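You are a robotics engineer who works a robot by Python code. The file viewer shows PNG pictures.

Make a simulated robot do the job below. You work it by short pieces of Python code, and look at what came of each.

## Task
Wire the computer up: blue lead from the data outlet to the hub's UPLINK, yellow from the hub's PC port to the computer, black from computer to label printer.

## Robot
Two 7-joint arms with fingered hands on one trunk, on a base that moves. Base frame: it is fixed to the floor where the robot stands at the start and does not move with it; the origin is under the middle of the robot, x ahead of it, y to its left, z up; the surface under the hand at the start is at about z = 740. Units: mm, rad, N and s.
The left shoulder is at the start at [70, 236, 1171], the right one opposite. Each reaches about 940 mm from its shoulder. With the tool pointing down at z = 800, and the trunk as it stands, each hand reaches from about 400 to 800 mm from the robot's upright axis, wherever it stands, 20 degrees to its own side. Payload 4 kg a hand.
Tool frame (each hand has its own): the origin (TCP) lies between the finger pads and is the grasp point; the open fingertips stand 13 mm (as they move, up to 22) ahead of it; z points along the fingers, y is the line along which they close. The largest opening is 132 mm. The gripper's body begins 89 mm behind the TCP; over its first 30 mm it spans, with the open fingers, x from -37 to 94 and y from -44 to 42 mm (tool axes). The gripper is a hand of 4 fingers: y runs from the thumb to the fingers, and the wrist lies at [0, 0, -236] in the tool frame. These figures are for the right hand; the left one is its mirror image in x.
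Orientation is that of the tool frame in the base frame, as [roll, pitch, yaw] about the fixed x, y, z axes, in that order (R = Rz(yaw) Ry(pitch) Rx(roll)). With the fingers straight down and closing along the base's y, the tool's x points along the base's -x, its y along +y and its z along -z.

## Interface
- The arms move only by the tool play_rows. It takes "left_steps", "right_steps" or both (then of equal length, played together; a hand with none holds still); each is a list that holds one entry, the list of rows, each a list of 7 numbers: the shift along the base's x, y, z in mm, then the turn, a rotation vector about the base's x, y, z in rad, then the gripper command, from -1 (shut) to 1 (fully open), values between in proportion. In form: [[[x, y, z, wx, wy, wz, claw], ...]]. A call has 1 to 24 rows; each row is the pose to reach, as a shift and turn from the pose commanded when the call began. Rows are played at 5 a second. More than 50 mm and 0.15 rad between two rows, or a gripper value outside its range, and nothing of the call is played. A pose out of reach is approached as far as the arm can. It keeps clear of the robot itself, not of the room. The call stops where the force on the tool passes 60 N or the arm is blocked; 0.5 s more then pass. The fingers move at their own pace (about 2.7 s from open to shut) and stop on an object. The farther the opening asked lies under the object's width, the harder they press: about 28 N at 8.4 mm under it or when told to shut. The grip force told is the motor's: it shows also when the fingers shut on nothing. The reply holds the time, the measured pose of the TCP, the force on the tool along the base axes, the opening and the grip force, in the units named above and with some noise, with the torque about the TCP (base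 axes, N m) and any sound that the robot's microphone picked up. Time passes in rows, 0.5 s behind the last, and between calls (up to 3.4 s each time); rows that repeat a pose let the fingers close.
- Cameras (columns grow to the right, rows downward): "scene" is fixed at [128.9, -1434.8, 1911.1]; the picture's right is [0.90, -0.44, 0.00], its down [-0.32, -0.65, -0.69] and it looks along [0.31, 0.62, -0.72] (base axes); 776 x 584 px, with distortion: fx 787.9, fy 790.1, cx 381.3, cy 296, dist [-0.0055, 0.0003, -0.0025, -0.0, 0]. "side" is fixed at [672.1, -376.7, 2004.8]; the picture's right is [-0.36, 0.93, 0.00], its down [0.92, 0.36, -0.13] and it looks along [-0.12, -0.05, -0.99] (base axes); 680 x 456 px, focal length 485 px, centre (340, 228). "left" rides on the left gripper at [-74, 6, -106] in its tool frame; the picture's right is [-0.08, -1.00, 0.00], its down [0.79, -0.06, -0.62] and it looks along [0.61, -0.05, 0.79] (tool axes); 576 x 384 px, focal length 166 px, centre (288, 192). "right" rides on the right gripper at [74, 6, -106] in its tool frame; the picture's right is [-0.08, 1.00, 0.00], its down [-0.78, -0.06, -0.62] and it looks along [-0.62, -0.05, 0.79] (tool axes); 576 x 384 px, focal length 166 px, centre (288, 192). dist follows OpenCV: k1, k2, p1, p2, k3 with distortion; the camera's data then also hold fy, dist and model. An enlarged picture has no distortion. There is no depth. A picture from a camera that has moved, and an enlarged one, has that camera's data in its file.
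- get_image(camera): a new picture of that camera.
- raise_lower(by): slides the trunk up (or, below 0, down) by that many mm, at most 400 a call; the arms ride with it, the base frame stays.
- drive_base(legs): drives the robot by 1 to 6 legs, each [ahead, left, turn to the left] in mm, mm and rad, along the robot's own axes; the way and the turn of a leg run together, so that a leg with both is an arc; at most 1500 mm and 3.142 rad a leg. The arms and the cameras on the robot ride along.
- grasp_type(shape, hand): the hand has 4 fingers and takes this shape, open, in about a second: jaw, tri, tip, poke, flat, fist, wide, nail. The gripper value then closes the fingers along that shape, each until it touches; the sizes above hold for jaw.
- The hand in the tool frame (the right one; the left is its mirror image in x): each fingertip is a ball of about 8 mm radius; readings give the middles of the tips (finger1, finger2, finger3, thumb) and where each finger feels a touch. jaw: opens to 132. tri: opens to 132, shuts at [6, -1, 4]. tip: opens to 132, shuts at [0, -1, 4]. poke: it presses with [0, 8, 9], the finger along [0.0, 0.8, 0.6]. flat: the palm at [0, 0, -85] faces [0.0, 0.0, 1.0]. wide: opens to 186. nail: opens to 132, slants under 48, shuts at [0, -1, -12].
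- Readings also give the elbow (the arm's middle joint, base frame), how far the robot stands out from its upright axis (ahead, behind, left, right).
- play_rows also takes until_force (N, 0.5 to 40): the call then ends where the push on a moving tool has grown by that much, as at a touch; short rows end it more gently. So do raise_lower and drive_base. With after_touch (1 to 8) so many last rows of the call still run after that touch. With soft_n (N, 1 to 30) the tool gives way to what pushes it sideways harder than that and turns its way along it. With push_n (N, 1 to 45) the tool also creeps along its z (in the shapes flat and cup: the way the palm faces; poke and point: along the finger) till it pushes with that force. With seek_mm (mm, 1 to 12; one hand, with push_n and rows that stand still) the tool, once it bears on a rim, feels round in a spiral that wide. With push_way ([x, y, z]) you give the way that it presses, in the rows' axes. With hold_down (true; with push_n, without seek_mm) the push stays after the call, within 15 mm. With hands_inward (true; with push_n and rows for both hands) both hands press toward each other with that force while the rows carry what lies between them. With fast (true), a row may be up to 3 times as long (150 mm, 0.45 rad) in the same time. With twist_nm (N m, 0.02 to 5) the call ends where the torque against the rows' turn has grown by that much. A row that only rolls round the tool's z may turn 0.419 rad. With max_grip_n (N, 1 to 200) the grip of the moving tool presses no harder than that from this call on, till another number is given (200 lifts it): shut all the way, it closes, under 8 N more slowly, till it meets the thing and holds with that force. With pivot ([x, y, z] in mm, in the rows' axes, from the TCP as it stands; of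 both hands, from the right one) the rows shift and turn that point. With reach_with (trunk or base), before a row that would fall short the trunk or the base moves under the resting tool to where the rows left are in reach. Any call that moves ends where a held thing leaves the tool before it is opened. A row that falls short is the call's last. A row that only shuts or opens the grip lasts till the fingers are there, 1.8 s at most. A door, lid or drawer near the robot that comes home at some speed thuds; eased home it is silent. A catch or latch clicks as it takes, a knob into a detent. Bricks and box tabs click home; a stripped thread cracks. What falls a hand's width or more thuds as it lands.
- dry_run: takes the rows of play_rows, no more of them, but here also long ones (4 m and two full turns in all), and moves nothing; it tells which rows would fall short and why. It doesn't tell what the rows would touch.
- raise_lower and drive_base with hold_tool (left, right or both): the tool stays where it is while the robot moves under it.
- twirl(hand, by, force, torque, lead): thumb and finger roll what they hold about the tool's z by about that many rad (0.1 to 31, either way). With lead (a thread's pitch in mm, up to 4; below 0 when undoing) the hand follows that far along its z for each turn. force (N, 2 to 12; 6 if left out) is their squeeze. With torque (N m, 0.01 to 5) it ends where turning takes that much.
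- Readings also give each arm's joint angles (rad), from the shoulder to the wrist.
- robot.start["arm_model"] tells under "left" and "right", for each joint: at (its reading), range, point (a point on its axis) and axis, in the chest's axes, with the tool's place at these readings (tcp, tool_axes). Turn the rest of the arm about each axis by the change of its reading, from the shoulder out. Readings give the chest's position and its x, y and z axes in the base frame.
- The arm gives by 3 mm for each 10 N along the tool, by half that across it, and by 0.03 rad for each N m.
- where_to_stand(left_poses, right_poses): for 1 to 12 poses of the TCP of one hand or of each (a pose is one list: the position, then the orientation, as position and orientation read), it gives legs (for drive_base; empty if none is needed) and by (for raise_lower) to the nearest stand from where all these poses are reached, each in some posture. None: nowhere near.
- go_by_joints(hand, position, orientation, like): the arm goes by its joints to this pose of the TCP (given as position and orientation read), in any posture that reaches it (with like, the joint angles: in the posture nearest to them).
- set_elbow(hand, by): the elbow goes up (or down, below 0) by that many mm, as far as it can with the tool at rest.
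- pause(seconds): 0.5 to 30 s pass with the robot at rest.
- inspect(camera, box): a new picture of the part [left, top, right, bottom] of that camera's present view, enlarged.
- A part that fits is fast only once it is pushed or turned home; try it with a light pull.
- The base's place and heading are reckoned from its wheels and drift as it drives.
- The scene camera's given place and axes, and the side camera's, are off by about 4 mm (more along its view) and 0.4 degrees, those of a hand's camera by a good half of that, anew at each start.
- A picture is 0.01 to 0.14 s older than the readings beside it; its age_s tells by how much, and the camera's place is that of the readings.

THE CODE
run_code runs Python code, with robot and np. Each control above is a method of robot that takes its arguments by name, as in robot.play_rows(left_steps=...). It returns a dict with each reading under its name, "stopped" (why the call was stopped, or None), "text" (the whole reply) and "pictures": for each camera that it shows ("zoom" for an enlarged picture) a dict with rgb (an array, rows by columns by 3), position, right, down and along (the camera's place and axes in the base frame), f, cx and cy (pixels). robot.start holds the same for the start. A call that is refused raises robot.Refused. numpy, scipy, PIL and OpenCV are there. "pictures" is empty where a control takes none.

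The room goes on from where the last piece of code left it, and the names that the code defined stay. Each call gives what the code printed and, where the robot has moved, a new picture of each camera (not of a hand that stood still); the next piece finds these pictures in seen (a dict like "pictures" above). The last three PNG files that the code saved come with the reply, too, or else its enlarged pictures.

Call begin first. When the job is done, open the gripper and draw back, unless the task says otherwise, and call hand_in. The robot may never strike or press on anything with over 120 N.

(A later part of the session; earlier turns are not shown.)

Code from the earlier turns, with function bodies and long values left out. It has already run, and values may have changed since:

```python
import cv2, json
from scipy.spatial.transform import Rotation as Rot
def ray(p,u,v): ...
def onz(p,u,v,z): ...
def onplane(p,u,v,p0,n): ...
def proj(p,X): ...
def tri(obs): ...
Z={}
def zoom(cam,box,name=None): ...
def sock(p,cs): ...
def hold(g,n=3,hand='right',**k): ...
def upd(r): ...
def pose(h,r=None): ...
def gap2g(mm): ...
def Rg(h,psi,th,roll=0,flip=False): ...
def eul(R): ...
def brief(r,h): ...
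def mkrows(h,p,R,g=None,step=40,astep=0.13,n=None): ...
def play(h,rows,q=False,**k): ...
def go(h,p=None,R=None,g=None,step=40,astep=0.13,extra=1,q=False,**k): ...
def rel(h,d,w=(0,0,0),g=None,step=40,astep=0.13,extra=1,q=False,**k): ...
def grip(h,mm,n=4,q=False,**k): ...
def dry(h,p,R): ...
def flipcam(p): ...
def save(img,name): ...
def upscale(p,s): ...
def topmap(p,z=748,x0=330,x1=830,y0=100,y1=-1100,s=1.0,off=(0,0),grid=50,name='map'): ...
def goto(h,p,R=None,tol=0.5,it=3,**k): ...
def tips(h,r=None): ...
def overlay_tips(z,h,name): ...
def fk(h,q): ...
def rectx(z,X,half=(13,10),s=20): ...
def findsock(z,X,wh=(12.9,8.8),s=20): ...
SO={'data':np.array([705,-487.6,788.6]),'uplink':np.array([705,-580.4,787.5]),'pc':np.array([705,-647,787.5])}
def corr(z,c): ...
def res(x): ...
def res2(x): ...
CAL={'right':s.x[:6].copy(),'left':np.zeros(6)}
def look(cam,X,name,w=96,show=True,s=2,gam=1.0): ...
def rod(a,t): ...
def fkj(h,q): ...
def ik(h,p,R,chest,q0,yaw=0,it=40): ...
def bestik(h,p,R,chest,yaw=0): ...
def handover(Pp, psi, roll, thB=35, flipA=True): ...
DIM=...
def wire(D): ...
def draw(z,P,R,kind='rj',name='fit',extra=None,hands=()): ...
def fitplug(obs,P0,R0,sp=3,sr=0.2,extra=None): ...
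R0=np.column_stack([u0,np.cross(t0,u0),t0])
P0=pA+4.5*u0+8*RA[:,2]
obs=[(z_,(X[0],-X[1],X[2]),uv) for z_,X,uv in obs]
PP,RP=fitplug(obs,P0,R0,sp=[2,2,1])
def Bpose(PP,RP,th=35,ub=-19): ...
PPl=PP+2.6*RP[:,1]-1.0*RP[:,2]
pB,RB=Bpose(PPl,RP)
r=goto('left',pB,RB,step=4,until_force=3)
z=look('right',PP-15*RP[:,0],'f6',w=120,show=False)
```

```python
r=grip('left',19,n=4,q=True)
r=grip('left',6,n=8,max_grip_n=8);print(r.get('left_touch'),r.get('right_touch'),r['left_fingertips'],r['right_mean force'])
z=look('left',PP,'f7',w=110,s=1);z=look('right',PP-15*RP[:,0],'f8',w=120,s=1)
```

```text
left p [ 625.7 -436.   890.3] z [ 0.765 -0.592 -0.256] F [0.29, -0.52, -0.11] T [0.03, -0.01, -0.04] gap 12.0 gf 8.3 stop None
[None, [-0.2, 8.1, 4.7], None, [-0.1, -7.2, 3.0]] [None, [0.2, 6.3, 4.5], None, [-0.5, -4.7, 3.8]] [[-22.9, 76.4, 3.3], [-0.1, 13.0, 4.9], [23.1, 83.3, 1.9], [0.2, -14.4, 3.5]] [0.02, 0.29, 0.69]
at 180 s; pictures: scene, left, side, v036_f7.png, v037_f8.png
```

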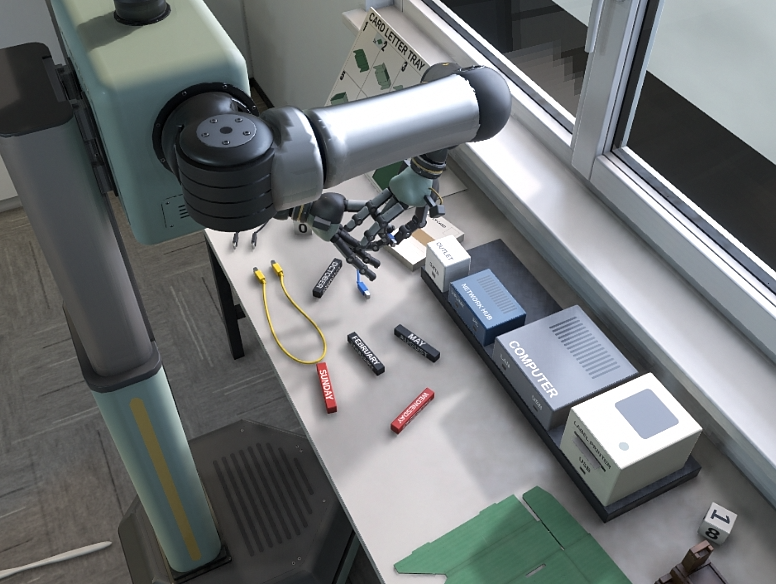

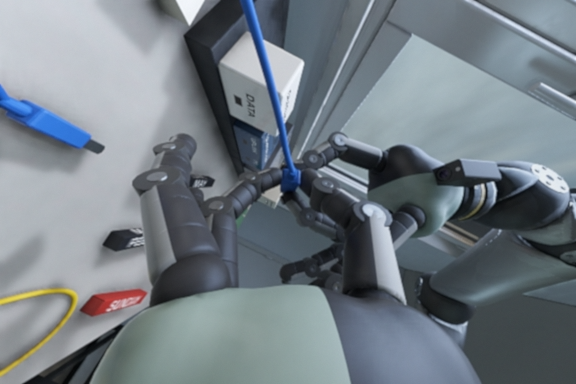

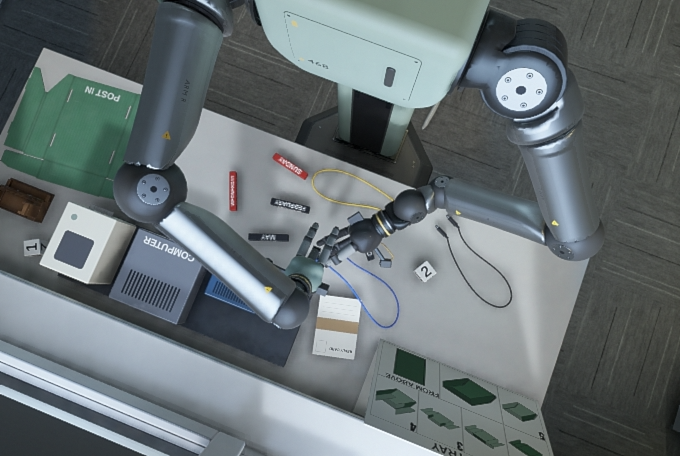

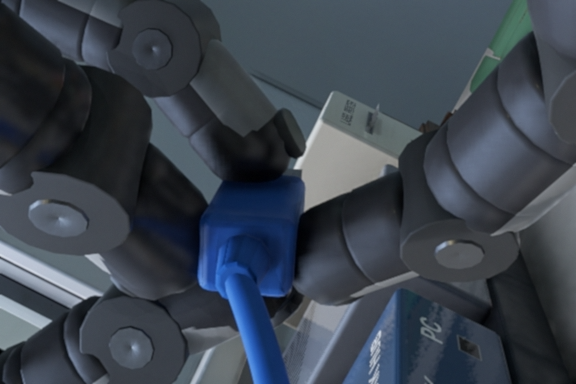

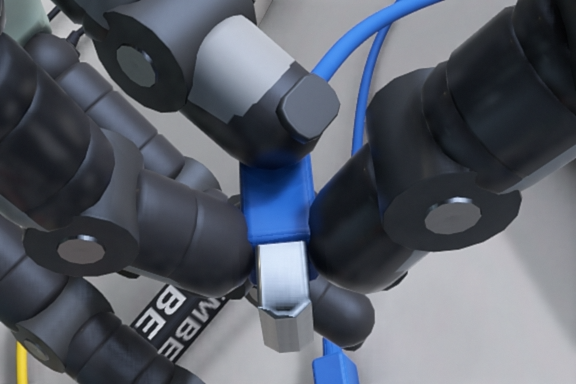

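```python
r=grip('left',0,n=5,max_grip_n=22);print(r.get('left_touch'))
r=grip('right',26,n=5);print(r.get('left_touch'),r.get('right_touch'))
z=look('right',PP-10*RP[:,0],'g1',w=96)
r=rel('right',25*RP[:,0]+15*RP[:,1],step=6,until_force=4)
z=look('left',PP,'g2',w=96)
```

```text
left p [ 625.7 -436.2  890.3] z [ 0.765 -0.592 -0.256] F [0.33, -0.89, 0.07] T [0.04, 0.05, 0.01] gap 11.6 gf 22.3 stop None
[None, [-0.2, 7.7, 4.4], None, [-0.1, -6.5, 2.2]]
right p [ 631.4 -455.7  895.7] z [-0.424  0.002 -0.906] F [-0.08, 0.33, 0.37] T [0.0, 0.01, 0.04] gap 26.6 gf 0.0 stop None
[None, [0.8, 8.1, 6.0], None, [0.1, -6.3, 2.6]] None
right p [ 637.8 -477.9  911.5] z [-0.424  0.001 -0.906] F [0.3, -0.4, -0.1] T [0.02, -0.01, 0.04] gap 26.6 gf 0.0 stop None
at 185 s; pictures: scene, right, side, v038_g1.png, v039_g2.png
```

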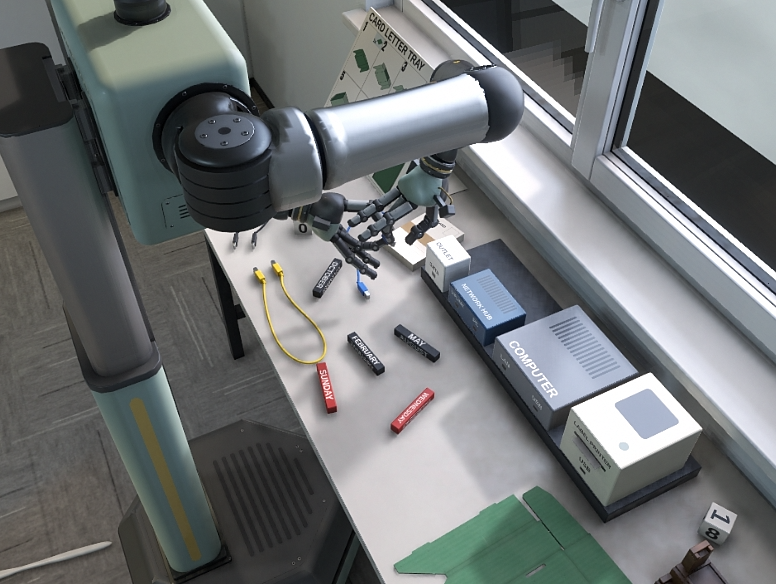

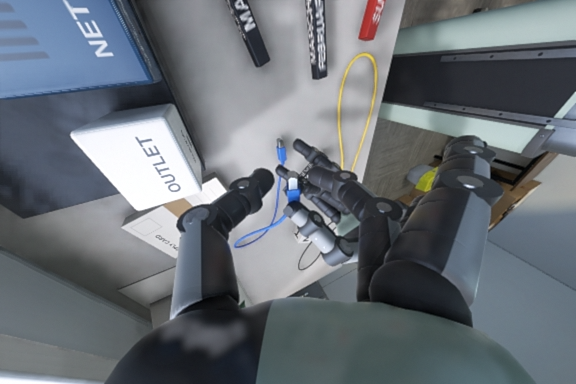

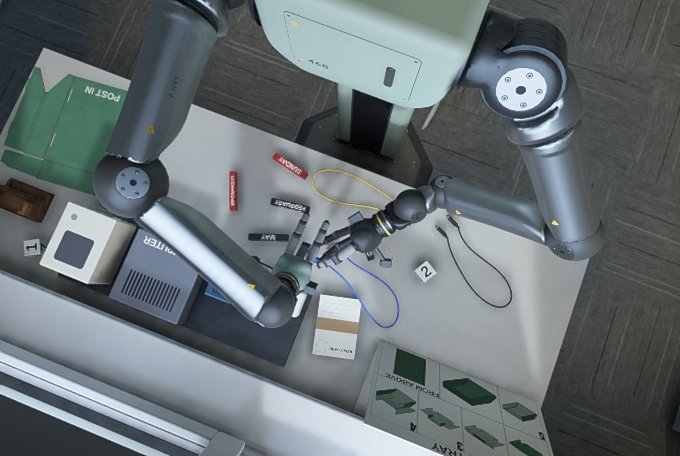

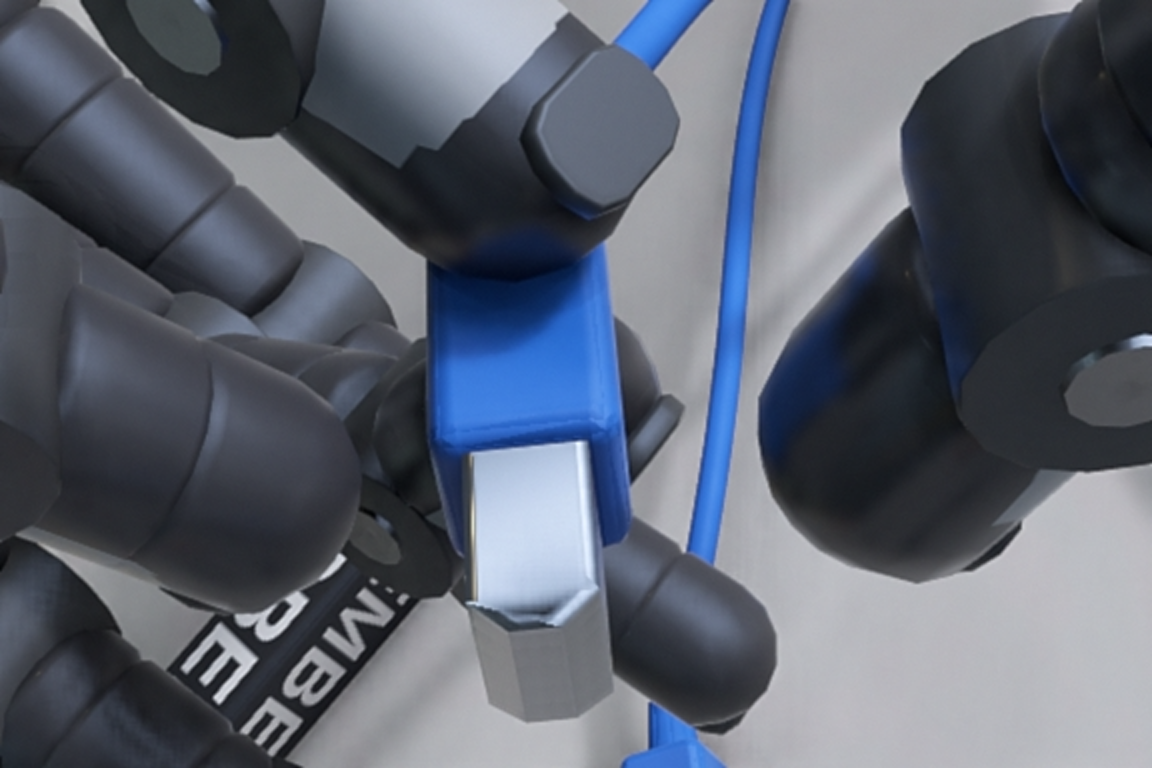

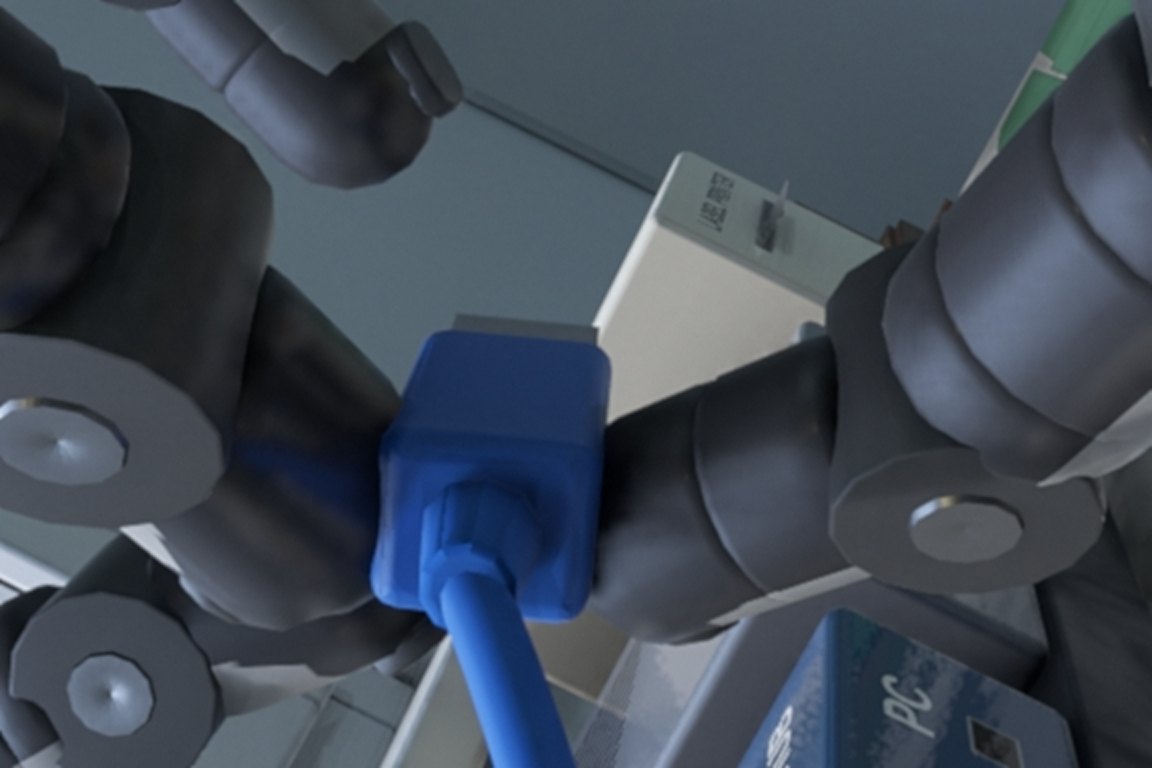

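```python
z=Z['g1']
obsA=[(z,(0,5.85,4),(463,454)),(z,(0,5.85,-4),(588,441)),(z,(11.3,5.85,4),(468,603)),(z,(11.3,5.85,-4),(598,588)),(z,(14,5,1.5),(511,630)),(z,(14,5,-1.5),(558,625)),(z,(14,-5,1.5),(528,722)),(z,(14,-5,-1.5),(577,718)),(z,(11.3,-5.85,4),(488,705)),(z,(11.3,-5.85,-4),(613,692))]
P1,R1=fitplug(obsA,PP,RP,sp=1.0,sr=0.1);draw(z,P1,R1)
z=Z['g2']
obsB=[(z,(11.3,5.85,4),(457,314)),(z,(11.3,-5.85,4),(598,327))]
P2,R2=fitplug(obsB,P1+PPl-PP,R1,sp=[0.5,3,3],sr=0.005);draw(z,P2,R2,hands=['left'])
pL,RL=pose('left',z['st']);print(RL.T@(P2-pL),RL.T@R2)
```

```text
fit rms mm 0.21400000000000002 shift [-1.372 -0.244  1.014] turn deg [2.171 0.224 1.795]
fit rms mm 0.132 shift [ 0.074  0.384 -1.452] turn deg [ 0.012  0.004 -0.003]
[15.089 -0.069 15.574] [[ 0.817 -0.006  0.577]
 [-0.031 -0.999  0.034]
 [ 0.576 -0.046 -0.816]]
at 185 s; pictures: v040_fit.png, v041_fit.png
```

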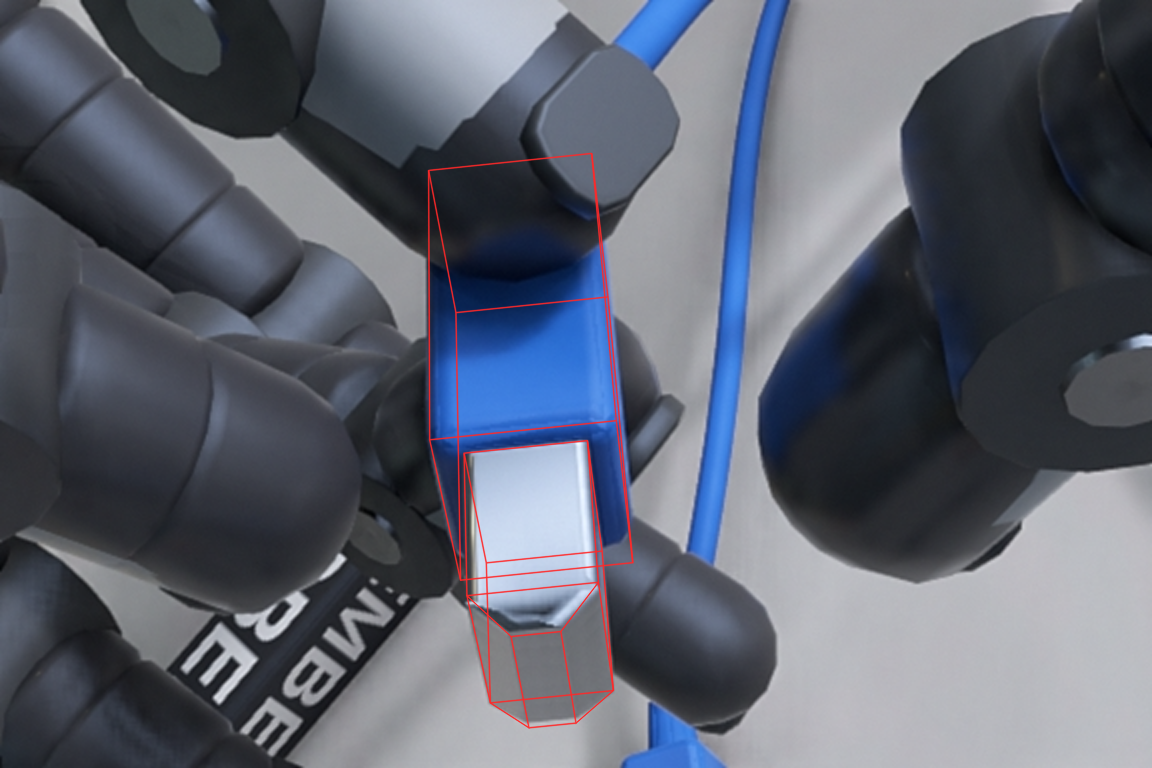

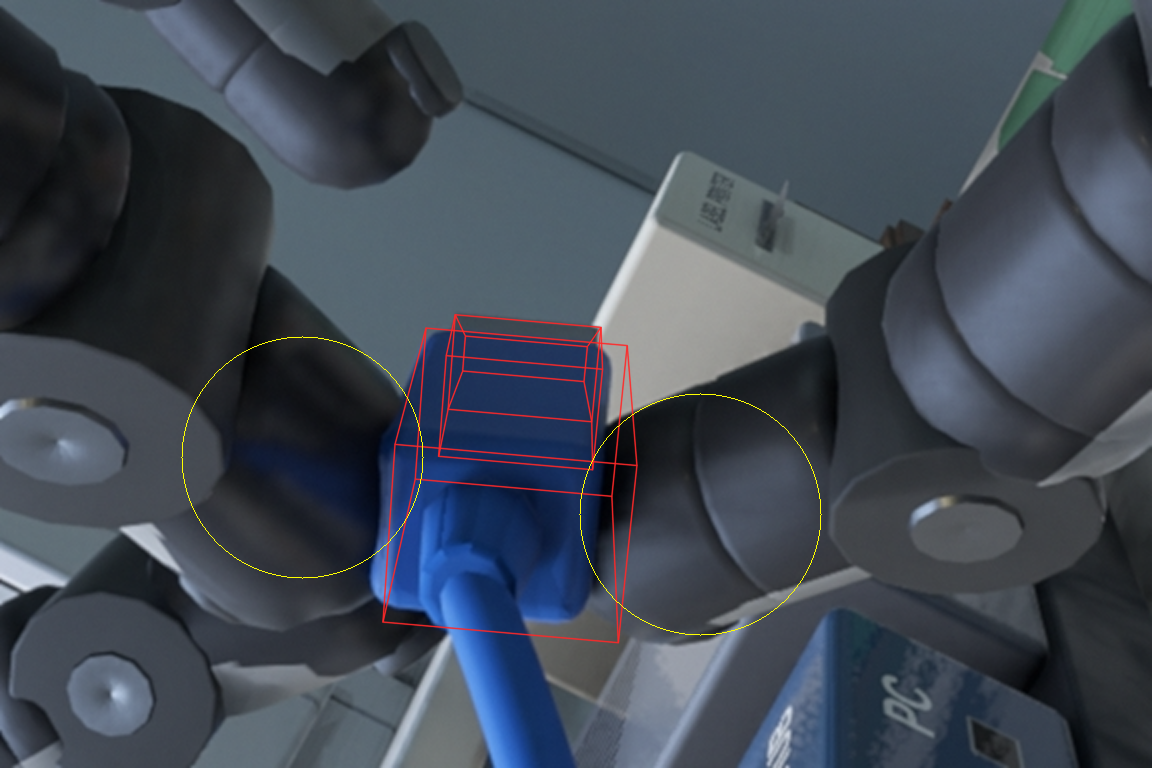

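```python
obsB.append((z,(-26,0,0),(487,534)))
P2,R2=fitplug(obsB,P2,R2,sp=[0.5,3,3],sr=[0.01,0.02,0.1]);draw(z,P2,R2)
INH=(RL.T@(P2-pL),RL.T@R2);print(INH)
r=rel('right',[0,-80,60],step=25)
r=go('right',[600,-760,1000],Rg('right',90,0));print(r['right_joint angles'])
```

```text
fit rms mm 0.10400000000000001 shift [0.109 0.41  0.124] turn deg [-0.031  0.774 -2.04 ]
(array([15.248, -0.478, 15.516]), array([[ 0.808,  0.023,  0.588],
       [ 0.004, -0.999,  0.033],
       [ 0.589, -0.025, -0.808]]))
right p [ 638.  -558.6  973.3] z [-0.424  0.002 -0.906] F [0.7, 0.3, -0.9] T [-0.04, -0.04, -0.03] gap 26.6 gf 0.0 stop None
right p [ 602.4 -761.   998.4] z [ 0.002  0.003 -1.   ] F [-0.4, 0.6, -0.2] T [0.04, 0.01, -0.02] gap 26.6 gf 0.1 stop None
[1.96, 1.018, -2.19, 2.302, -1.223, -0.04, -0.351]
at 189 s; pictures: scene, right, side, v042_fit.png
```

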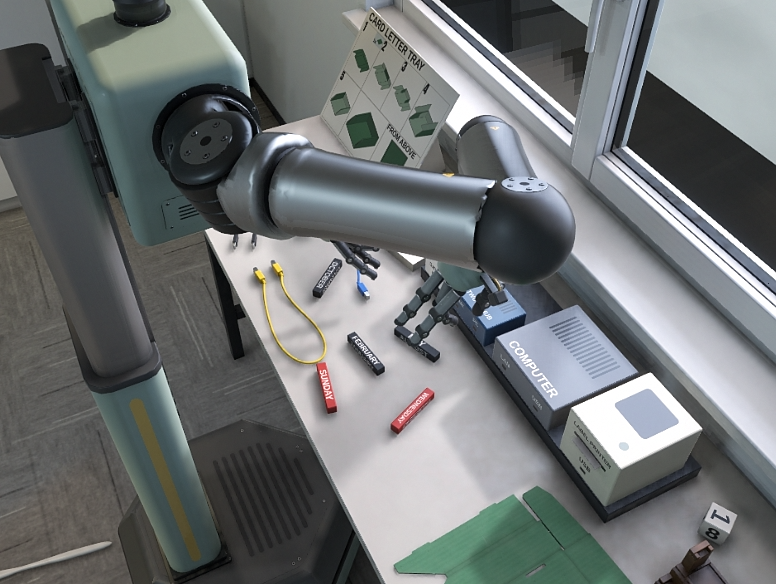

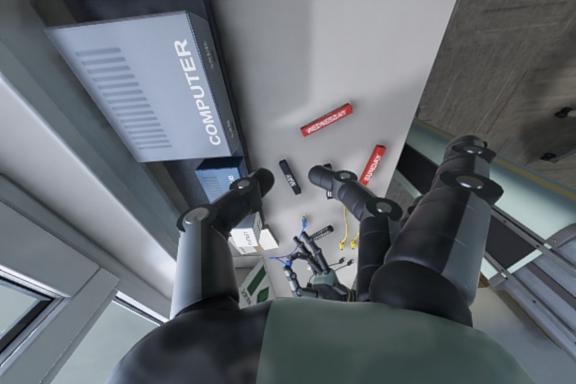

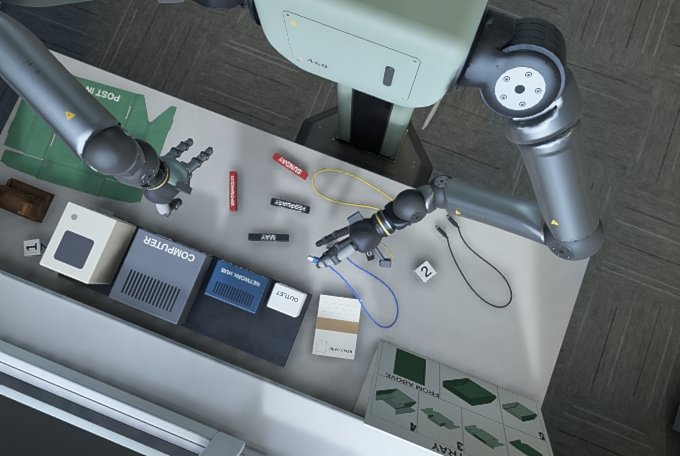

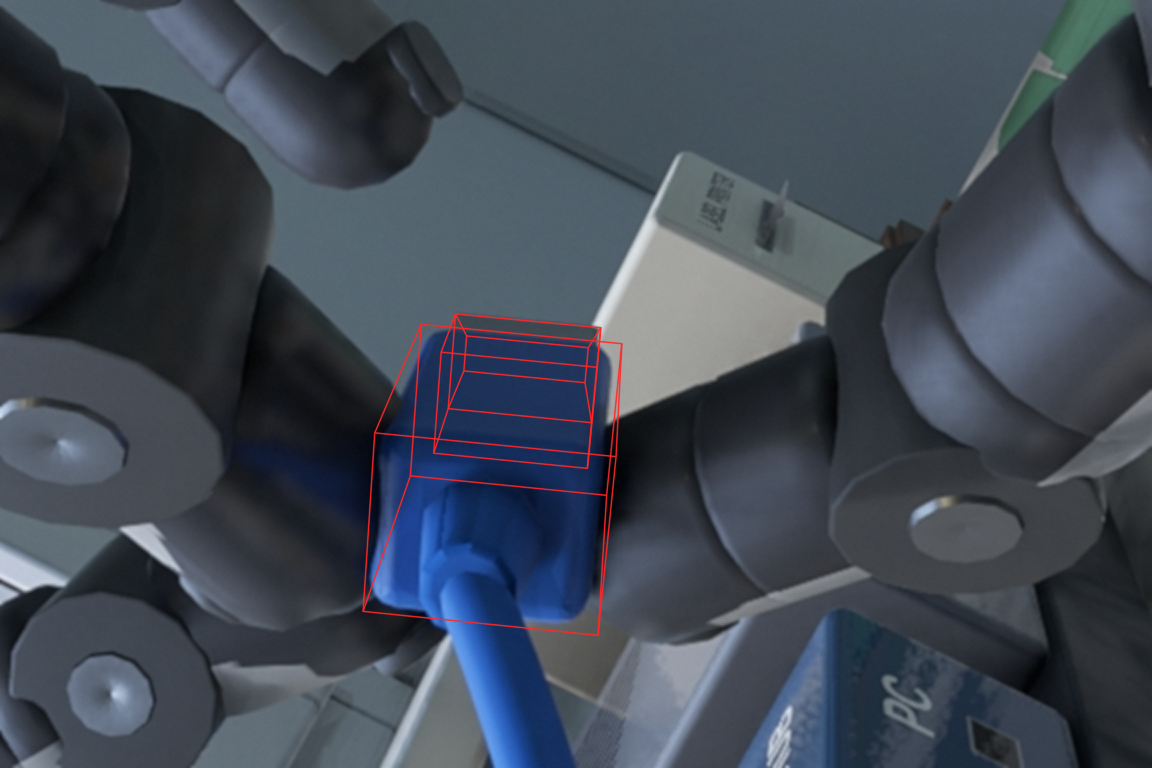

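```python
def toolfor(Pplug,Rplug=np.eye(3),inh=None):
    a,b=inh or INH;R=Rplug@b.T;return np.array(Pplug,float)-R@a,R
p,R=toolfor([650,-485,860]);dry('left',p,R)
r=go('left',p,R,step=10,astep=0.1,extra=2);print(r['left_joint angles'],r.get('left_touch'))
look('side',[600,-400,780],'h1',w=200,s=1);
```

```text
every row is in reach
left fingertips at the last pose, as now bent (base frame): [[613.0, -564.0, 849.0], [632.0, -498.0, 859.0], [650.0, -563.0, 876.0], [630.0, -472.0, 861.0]]
left p [ 626.5 -485.1  861.5] z [ 0.589 -0.027 -0.808] F [0.13, 0.11, 0.06] T [0.0, -0.02, 0.04] gap 11.6 gf 21.7 stop None
[-0.225, -0.103, -0.897, 1.946, 1.3, -0.88, -2.149] [None, [-0.2, 7.6, 4.7], None, [-0.5, -5.4, 3.0]]
at 194 s; pictures: scene, left, side, v043_h1.png
```

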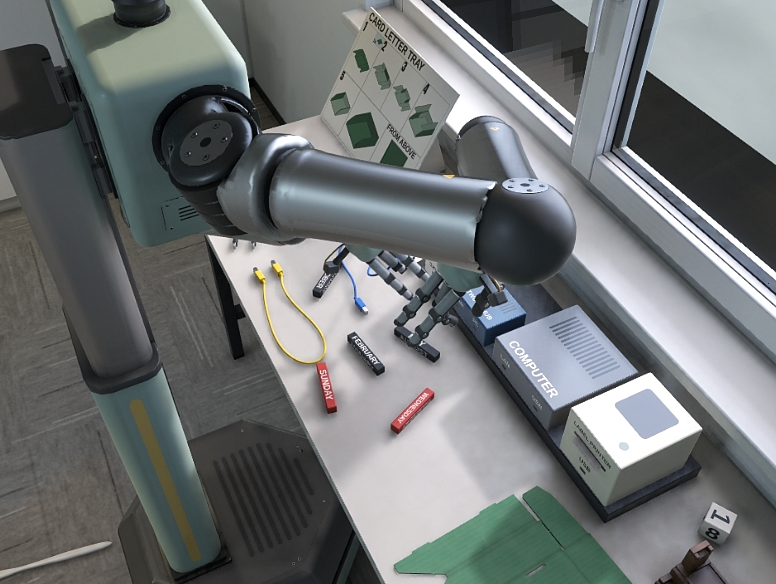

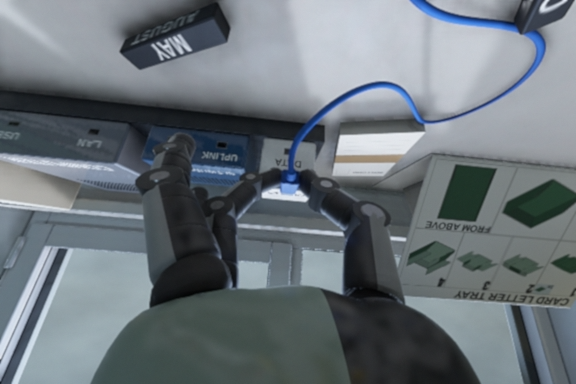

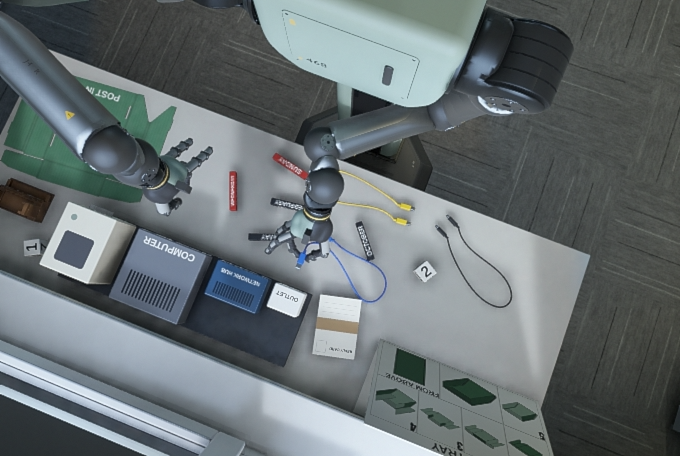

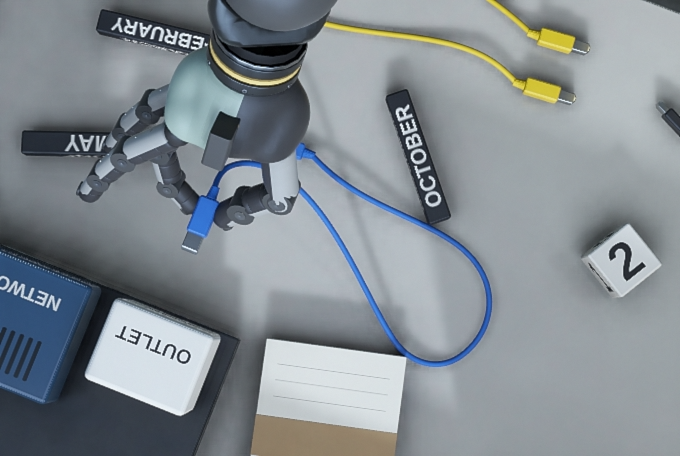

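```python
print(r['left_elbow'])
r=upd(robot.set_elbow(hand='left',by=120));brief(r,'left');print(r['left_joint angles'],r['left_elbow'])
OL=[];ims=[]
def socks(keys,cam='left',w=90):
    row=[]
    for k in keys:
        z=look(cam,SO[k],'tmp',w=w,show=False,s=1)
        C,wh,qual,im=findsock(z,SO[k],wh=(12.9,8.8) if 'usb' not in k else (13,5.3));print(k,C,np.round(wh,2),round(qual,2))
        OL.append(dict(k=k,z=z,uv=proj(z,C),wh=wh,q=qual,C=C));row.append(cv2.resize(im,None,fx=.4,fy=.4,interpolation=cv2.INTER_AREA))
    return np.vstack(row)
ims.append(socks(['data','uplink']))
save(np.hstack(ims),'socks')
```

```text
[231.2, -304.3, 1010.2]
left p [ 626.7 -484.8  861.2] z [ 0.589 -0.027 -0.808] F [0.4, 0.5, -0.3] T [-0.03, -0.03, 0.0] gap 11.6 gf 22.2 stop None
   > left hand out of reach, approached as far as the arm can: row 1
[-0.225, -0.103, -0.897, 1.946, 1.3, -0.88, -2.147] [227.9, -306.7, 1009.7]
data [ 707.139 -484.891  791.44 ] [12.9   8.66] 0.02
uplink [ 705.7   -574.559  792.221] [12.61  8.36] 0.17
at 195 s; pictures: scene, side, v044_socks.png
```

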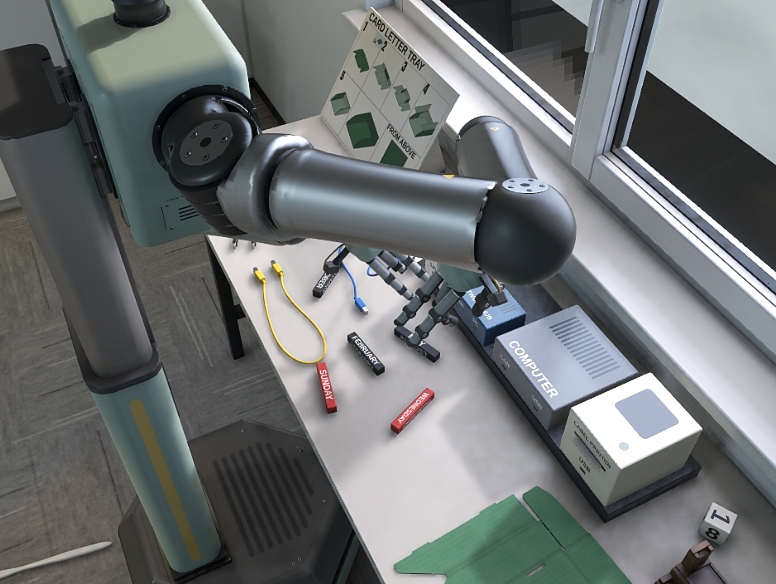

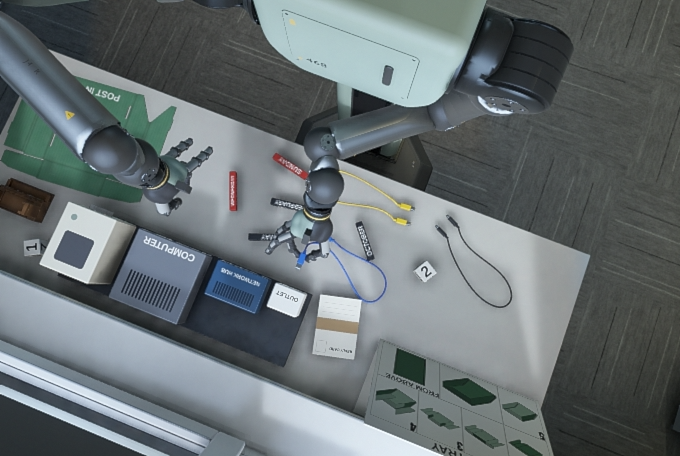

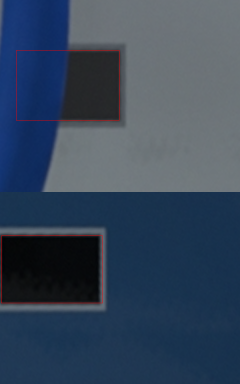

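```python
for k in SO: SO[k]=SO[k]+np.array([0,7,1.5])
p,R=toolfor(SO['data']);dry('left',p,R)
chest=np.array(r['chest position']);q=np.array(r['left_joint angles'])
print(ik('left',p,R,chest,q))
def selfmotion(h,q,chest,n=30,ds=0.15,sign=1):
    q=np.array(q,float);p0,R0,_,_=fkj(h,q);prev=None;out=[]
    for i in range(n):
        a,b,P,J=fkj(h,q);v=np.linalg.svd(J)[2][-1]
        if prev is None: v=v*sign*np.sign(v[1])
        elif v@prev<0: v=-v
        prev=v;q=q+ds*v
        for j in range(4):
            a,b,P,J=fkj(h,q);e=np.r_[p0-a,300*cv2.Rodrigues(R0@b.T)[0].ravel()];q=q+np.linalg.pinv(J)@e
        out.append((q.copy(),P[3]+chest))
    return out
SM=selfmotion('left',q,chest,n=22,ds=0.25)
for a,b in SM: print(a.round(2),b.round())
```

```text
every row is in reach
left fingertips at the last pose, as now bent (base frame): [[672.0, -564.0, 783.0], [690.0, -498.0, 794.0], [709.0, -561.0, 810.0], [689.0, -472.0, 794.0]]
(array([ 0.113,  0.177, -1.109,  1.673,  0.9  , -1.091, -1.319]), np.float64(2.878215666200236e-13), np.float64(0.5661966367887151), array([ 340.583, -214.156, 1007.032]))
[-0.11 -0.01 -1.02  1.93  1.41 -0.96 -2.07] [ 265. -278. 1003.]
[ 0.01  0.07 -1.15  1.91  1.53 -1.05 -2.01] [ 303. -254. 1002.]
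[ 0.13  0.12 -1.29  1.9   1.64 -1.13 -1.95] [ 343. -236. 1006.]
[ 0.26  0.15 -1.43  1.88  1.76 -1.22 -1.91] [ 381. -225. 1015.]
[ 0.38  0.16 -1.57  1.85  1.9  -1.31 -1.91] [ 417. -223. 1027.]
[ 0.48  0.14 -1.67  1.82  2.07 -1.38 -1.96] [ 444. -229. 1039.]
[ 0.54  0.11 -1.72  1.79  2.24 -1.42 -2.08] [ 461. -239. 1048.]
[ 0.57  0.08 -1.74  1.76  2.42 -1.45 -2.24] [ 471. -250. 1054.]
[ 0.59  0.05 -1.73  1.73  2.59 -1.47 -2.41] [ 477. -260. 1058.]
[ 0.6   0.03 -1.71  1.71  2.75 -1.48 -2.59] [ 482. -267. 1062.]
[ 0.62  0.02 -1.68  1.7   2.91 -1.49 -2.78] [ 486. -272. 1065.]
[ 0.63  0.01 -1.65  1.69  3.07 -1.49 -2.97] [ 490. -275. 1068.]
[ 0.64  0.01 -1.61  1.69  3.23 -1.49 -3.16] [ 494. -275. 1071.]
[ 0.65  0.02 -1.58  1.7   3.38 -1.49 -3.35] [ 498. -273. 1074.]
[ 0.67  0.03 -1.55  1.71  3.54 -1.48 -3.54] [ 503. -268. 1077.]
[ 0.68  0.05 -1.53  1.74  3.71 -1.47 -3.73] [ 509. -261. 1081.]
[ 0.71  0.08 -1.52  1.76  3.88 -1.45 -3.9 ] [ 515. -253. 1087.]
[ 0.75  0.1  -1.54  1.79  4.06 -1.42 -4.06] [ 525. -243. 1095.]
[ 0.81  0.13 -1.6   1.82  4.24 -1.37 -4.17] [ 540. -235. 1111.]
[ 0.91  0.13 -1.7   1.85  4.4  -1.3  -4.22] [ 561. -234. 1134.]
[ 1.03  0.11 -1.84  1.88  4.53 -1.21 -4.21] [ 583. -241. 1165.]
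[ 1.16  0.06 -1.97  1.9   4.66 -1.12 -4.17] [ 601. -257. 1199.]
at 195 s; pictures: scene, side
```

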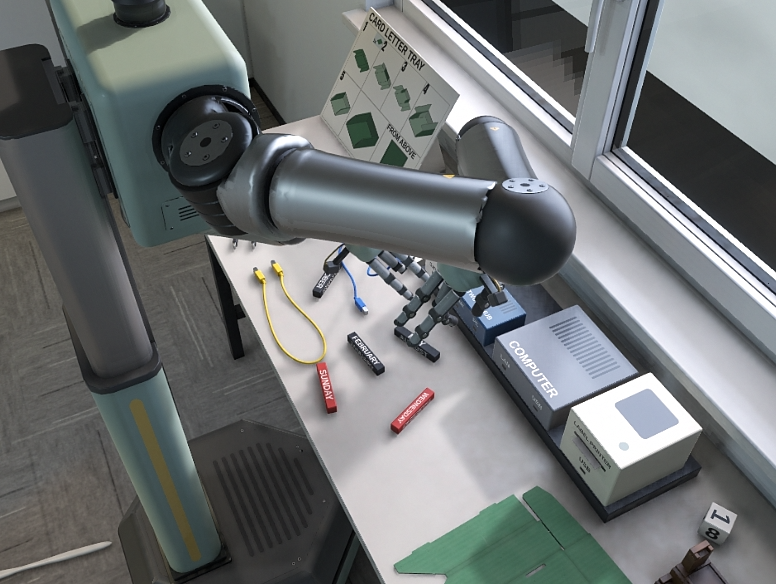

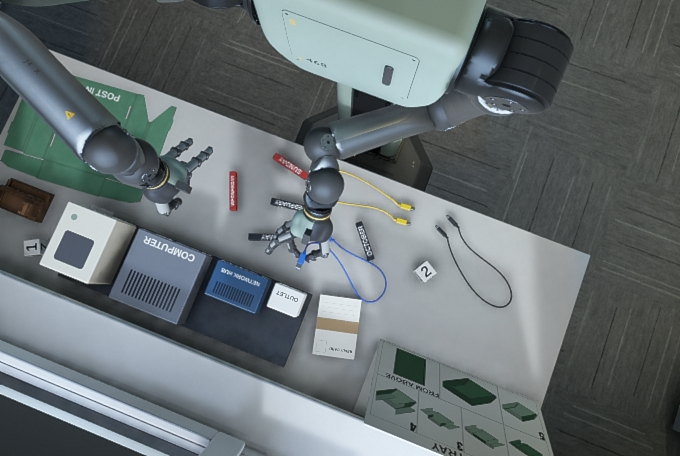

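```python
OL=[];ims=[]
for P in ([650,-455,840],[660,-520,835],[665,-505,800]):
    p,R=toolfor(P);r=go('left',p,R,step=12,extra=3,until_force=5);print(r['left_joint angles'])
    ims.append(socks(['data','uplink','pc']))
save(np.hstack(ims),'socks')
```

```text
left p [ 630.3 -454.8  844.8] z [ 0.587 -0.019 -0.809] F [0.53, 0.23, -0.32] T [-0.03, -0.05, 0.03] gap 11.6 gf 22.5 stop None
[-0.284, -0.058, -0.799, 1.972, 1.148, -0.887, -2.068]
data [ 707.139 -485.2    792.032] [12.54  8.65] 0.4
uplink [ 705.7   -574.361  792.971] [13.16  8.31] 0.03
pc [ 704.798 -636.862  793.539] [12.35  8.47] 0.48
left p [ 639.3 -520.4  840.9] z [ 0.586 -0.024 -0.81 ] F [0.24, 0.02, 0.1] T [0.04, -0.03, -0.01] gap 11.6 gf 22.0 stop None
[-0.147, -0.122, -0.953, 1.784, 1.255, -0.881, -1.988]
data [ 707.139 -486.052  789.769] [12.62  8.73] 0.38
uplink [ 705.7   -575.76   790.574] [12.31  8.35] 1.0
pc [ 704.798 -639.486  791.087] [12.59  8.61] -0.0
left p [ 641.  -506.4  803.9] z [ 0.591 -0.028 -0.806] F [0.52, 0.18, -0.17] T [-0.01, 0.01, 0.0] gap 11.6 gf 22.1 stop None
[-0.173, -0.061, -0.906, 1.731, 1.065, -0.85, -1.801]
data [ 707.139 -485.768  788.644] [12.84  9.33] -0.04
uplink [ 705.7   -574.955  789.686] [12.34  8.48] 0.58
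pc [ 704.798 -642.804  796.12 ] [13.05  9.36] 0.0
at 203 s; pictures: scene, left, side, v045_socks.png
```

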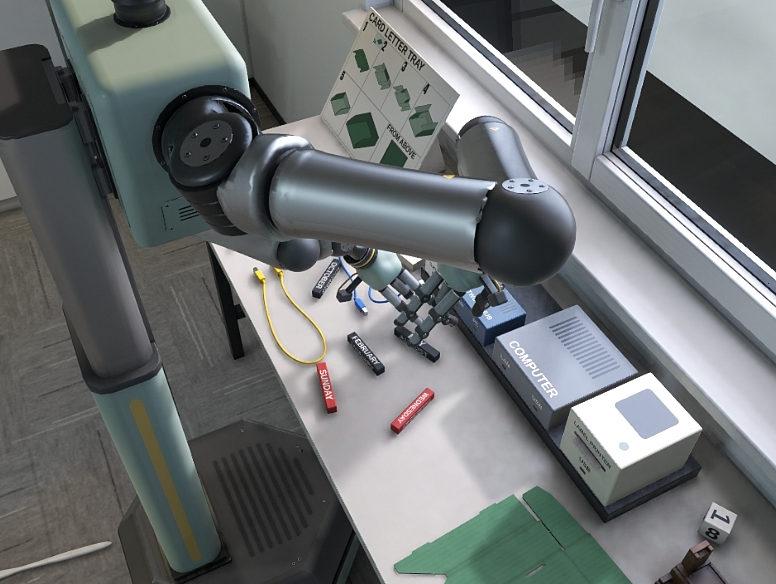

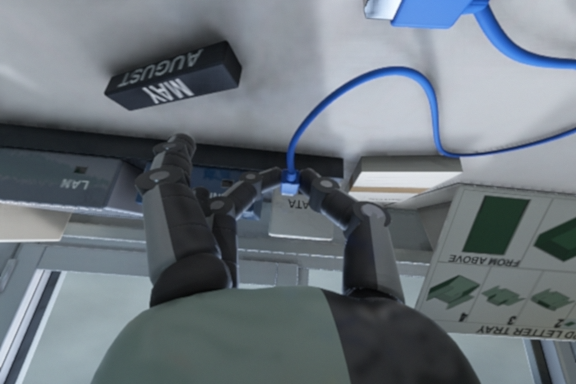

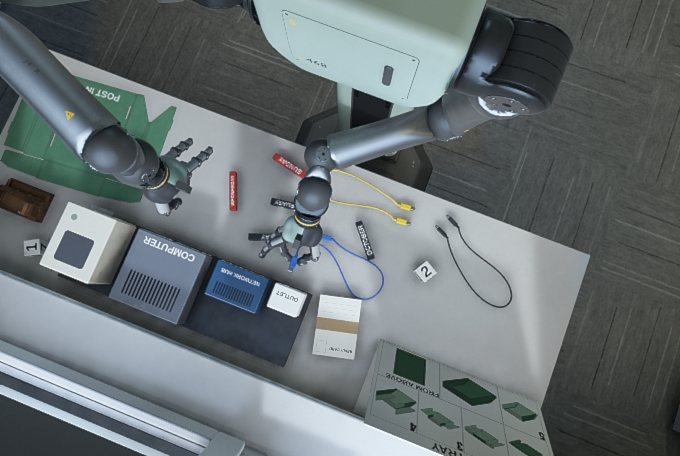

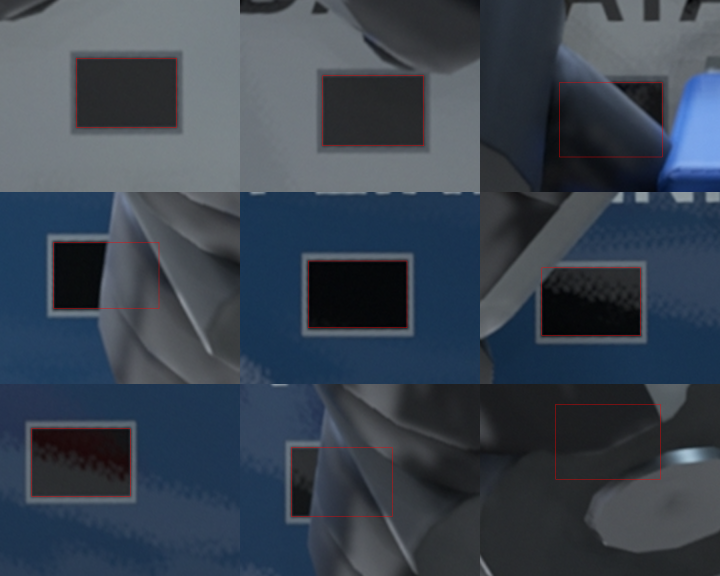

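```python
print(tri([(o['z'],*o['uv']) for o in OL if o['k']=='data' and o['q']>0.2]),tri([(o['z'],*o['uv']) for o in OL if o['k']=='uplink' and o['q']>0.2]))
SO['data']=np.array([711.5,-485.5,788.2]);SO['uplink']=np.array([710.5,-577,788.2]);SO['pc']=np.array([710,-642.6,788.2])
def plugpose(st=None):
    p,R=pose('left',st);return p+R@INH[0],R@INH[1]
def sockwire(X,kind='rj'):
    w,h=(6.45,4.4) if kind=='rj' else (6.6,2.65)
    c=[X+np.array([0,a*w,b*h]) for a,b in [(1,1),(1,-1),(-1,-1),(-1,1)]];return [(c[i],c[(i+1)%4]) for i in range(4)]
def check(k,name='chk',kind='rj',w=96,gam=0.8,ov=True):
    P,R=plugpose();z=look('left',P,name,w=w,show=False,s=3)
    u,v=proj(z,P+8*R[:,0]);u0,v0=int(u-500),int(v-330)
    u0=max(u0,0);v0=max(v0,0)
    z=dict(z);z['rgb']=np.ascontiguousarray(z['rgb'][v0:v0+760,u0:u0+1000]);z['cx']-=u0;z['cy']-=v0;Z[name]=z
    z2=dict(z);z2['rgb']=(255*(z['rgb']/255.)**gam).astype(np.uint8);im=z2['rgb'].copy()
    if ov:
        D=DIM[kind]
        for X in [(D['Ls'],D['w'],D['t']),(D['Ls'],-D['w'],D['t']),(-D['L'],0,0),(0,D['W'],D['T']),(0,-D['W'],D['T']),(-D['L'],D['W'],-D['T']),(-D['L'],-D['W'],-D['T'])]:
            cv2.circle(im,tuple(proj(z,P+R@np.array(X)).round().astype(int)),2,(255,0,0),-1)
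        for a,b in sockwire(SO[k],kind): cv2.circle(im,tuple(proj(z,a).round().astype(int)),2,(0,255,0),-1)
    save(im,name);print('plug',P,'axes',np.degrees(Rot.from_matrix(R).as_rotvec()),'socket',SO[k]);return z
p,R=toolfor(SO['data']+[-32,0,0]);r=go('left',p,R,step=8,until_force=4)
p,R=toolfor(SO['data']+[-21,0,0]);r=goto('left',p,R,step=3,until_force=3)
z=check('data','i1')
```

```text
(array([ 709.885, -485.586,  789.545]), array([1.006, 1.006])) (array([ 711.296, -577.074,  787.945]), array([0.196, 0.196]))
left p [ 658.6 -486.8  790.8] z [ 0.591 -0.028 -0.806] F [-0.3, 0.0, -0.3] T [-0.03, 0.03, -0.01] gap 11.6 gf 22.0 stop None
left p [ 668.9 -485.7  792. ] z [ 0.589 -0.017 -0.808] F [-0.03, 0.28, 0.25] T [-0.02, 0.0, -0.02] gap 11.6 gf 22.2 stop None
plug [ 690.355 -485.121  788.418] axes [ 0.346 -0.008  0.306] socket [ 711.5 -485.5  788.2]
at 208 s; pictures: scene, left, side, v046_i1.png
```

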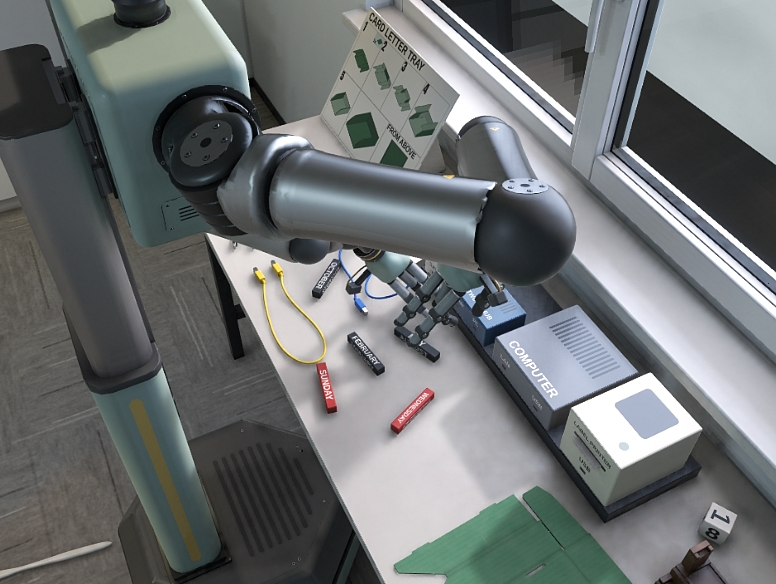

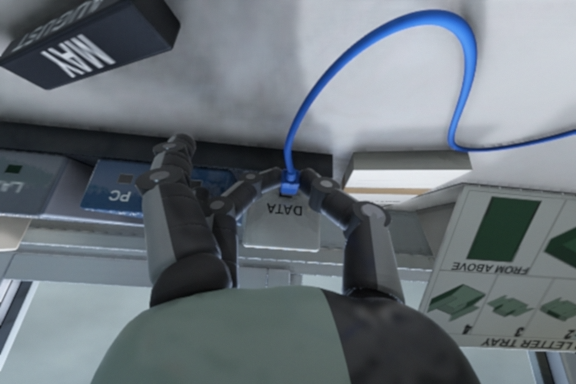

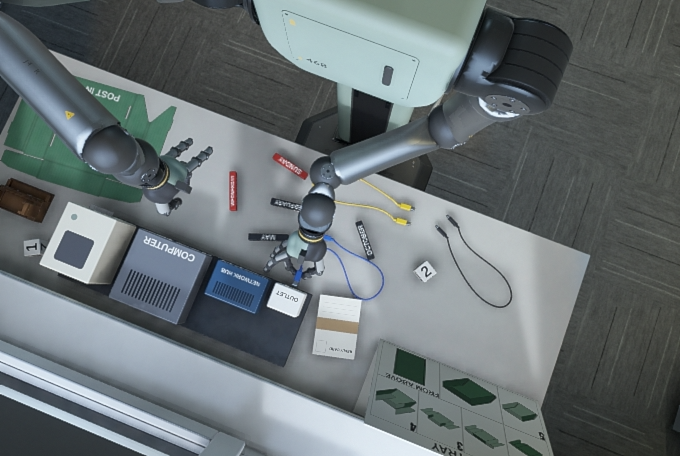

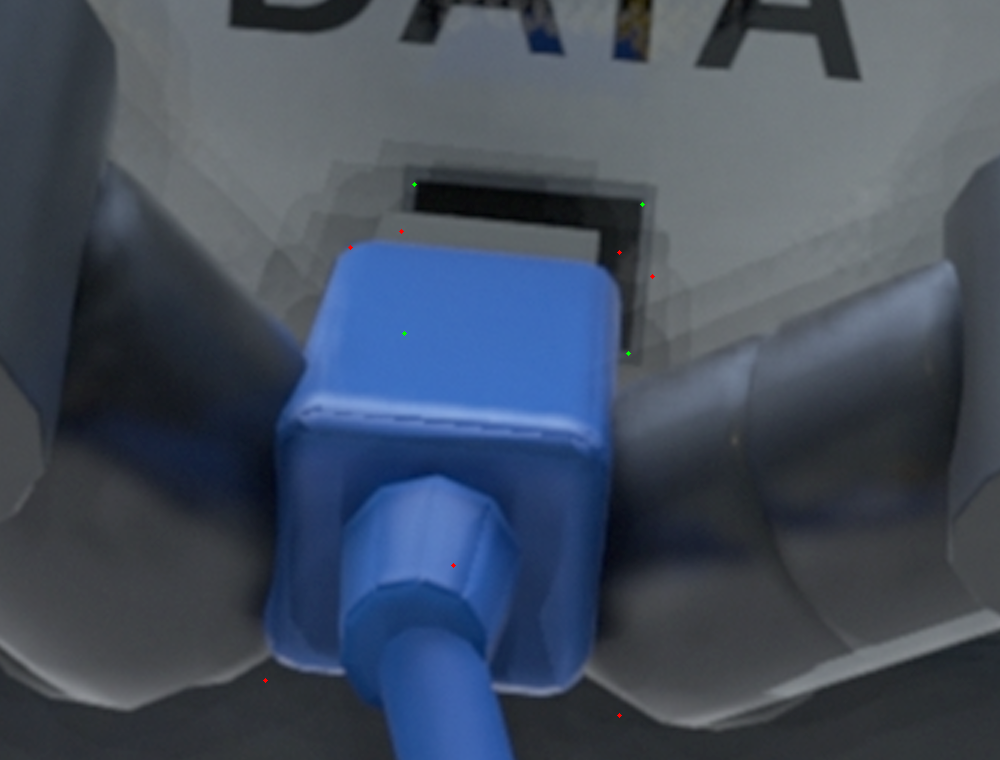

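```python
MOUNT={}
for h in('left','right'):
    ms=[]
    for i in range(6):
        rr=upd(robot.get_image(camera=h))
        if h+'_position' not in rr: print(rr.keys());break
        c=corr(flipcam(rr['pictures'][h]),CAL[h]);p,R=pose(h,rr)
        ms.append((R.T@(c['position']-p),R.T@np.array([c['right'],c['down'],c['along']]).T))
    if ms:
        print(np.array([m[0] for m in ms]));MOUNT[h]=(np.mean([m[0] for m in ms],0),Rot.from_matrix([m[1] for m in ms]).mean().as_matrix())
print(MOUNT)
```

```text
dict_keys(['stopped', 'text', 'taken', 'pictures'])
dict_keys(['stopped', 'text', 'taken', 'pictures'])
{}
at 208 s; pictures: none, as the robot has not moved
```

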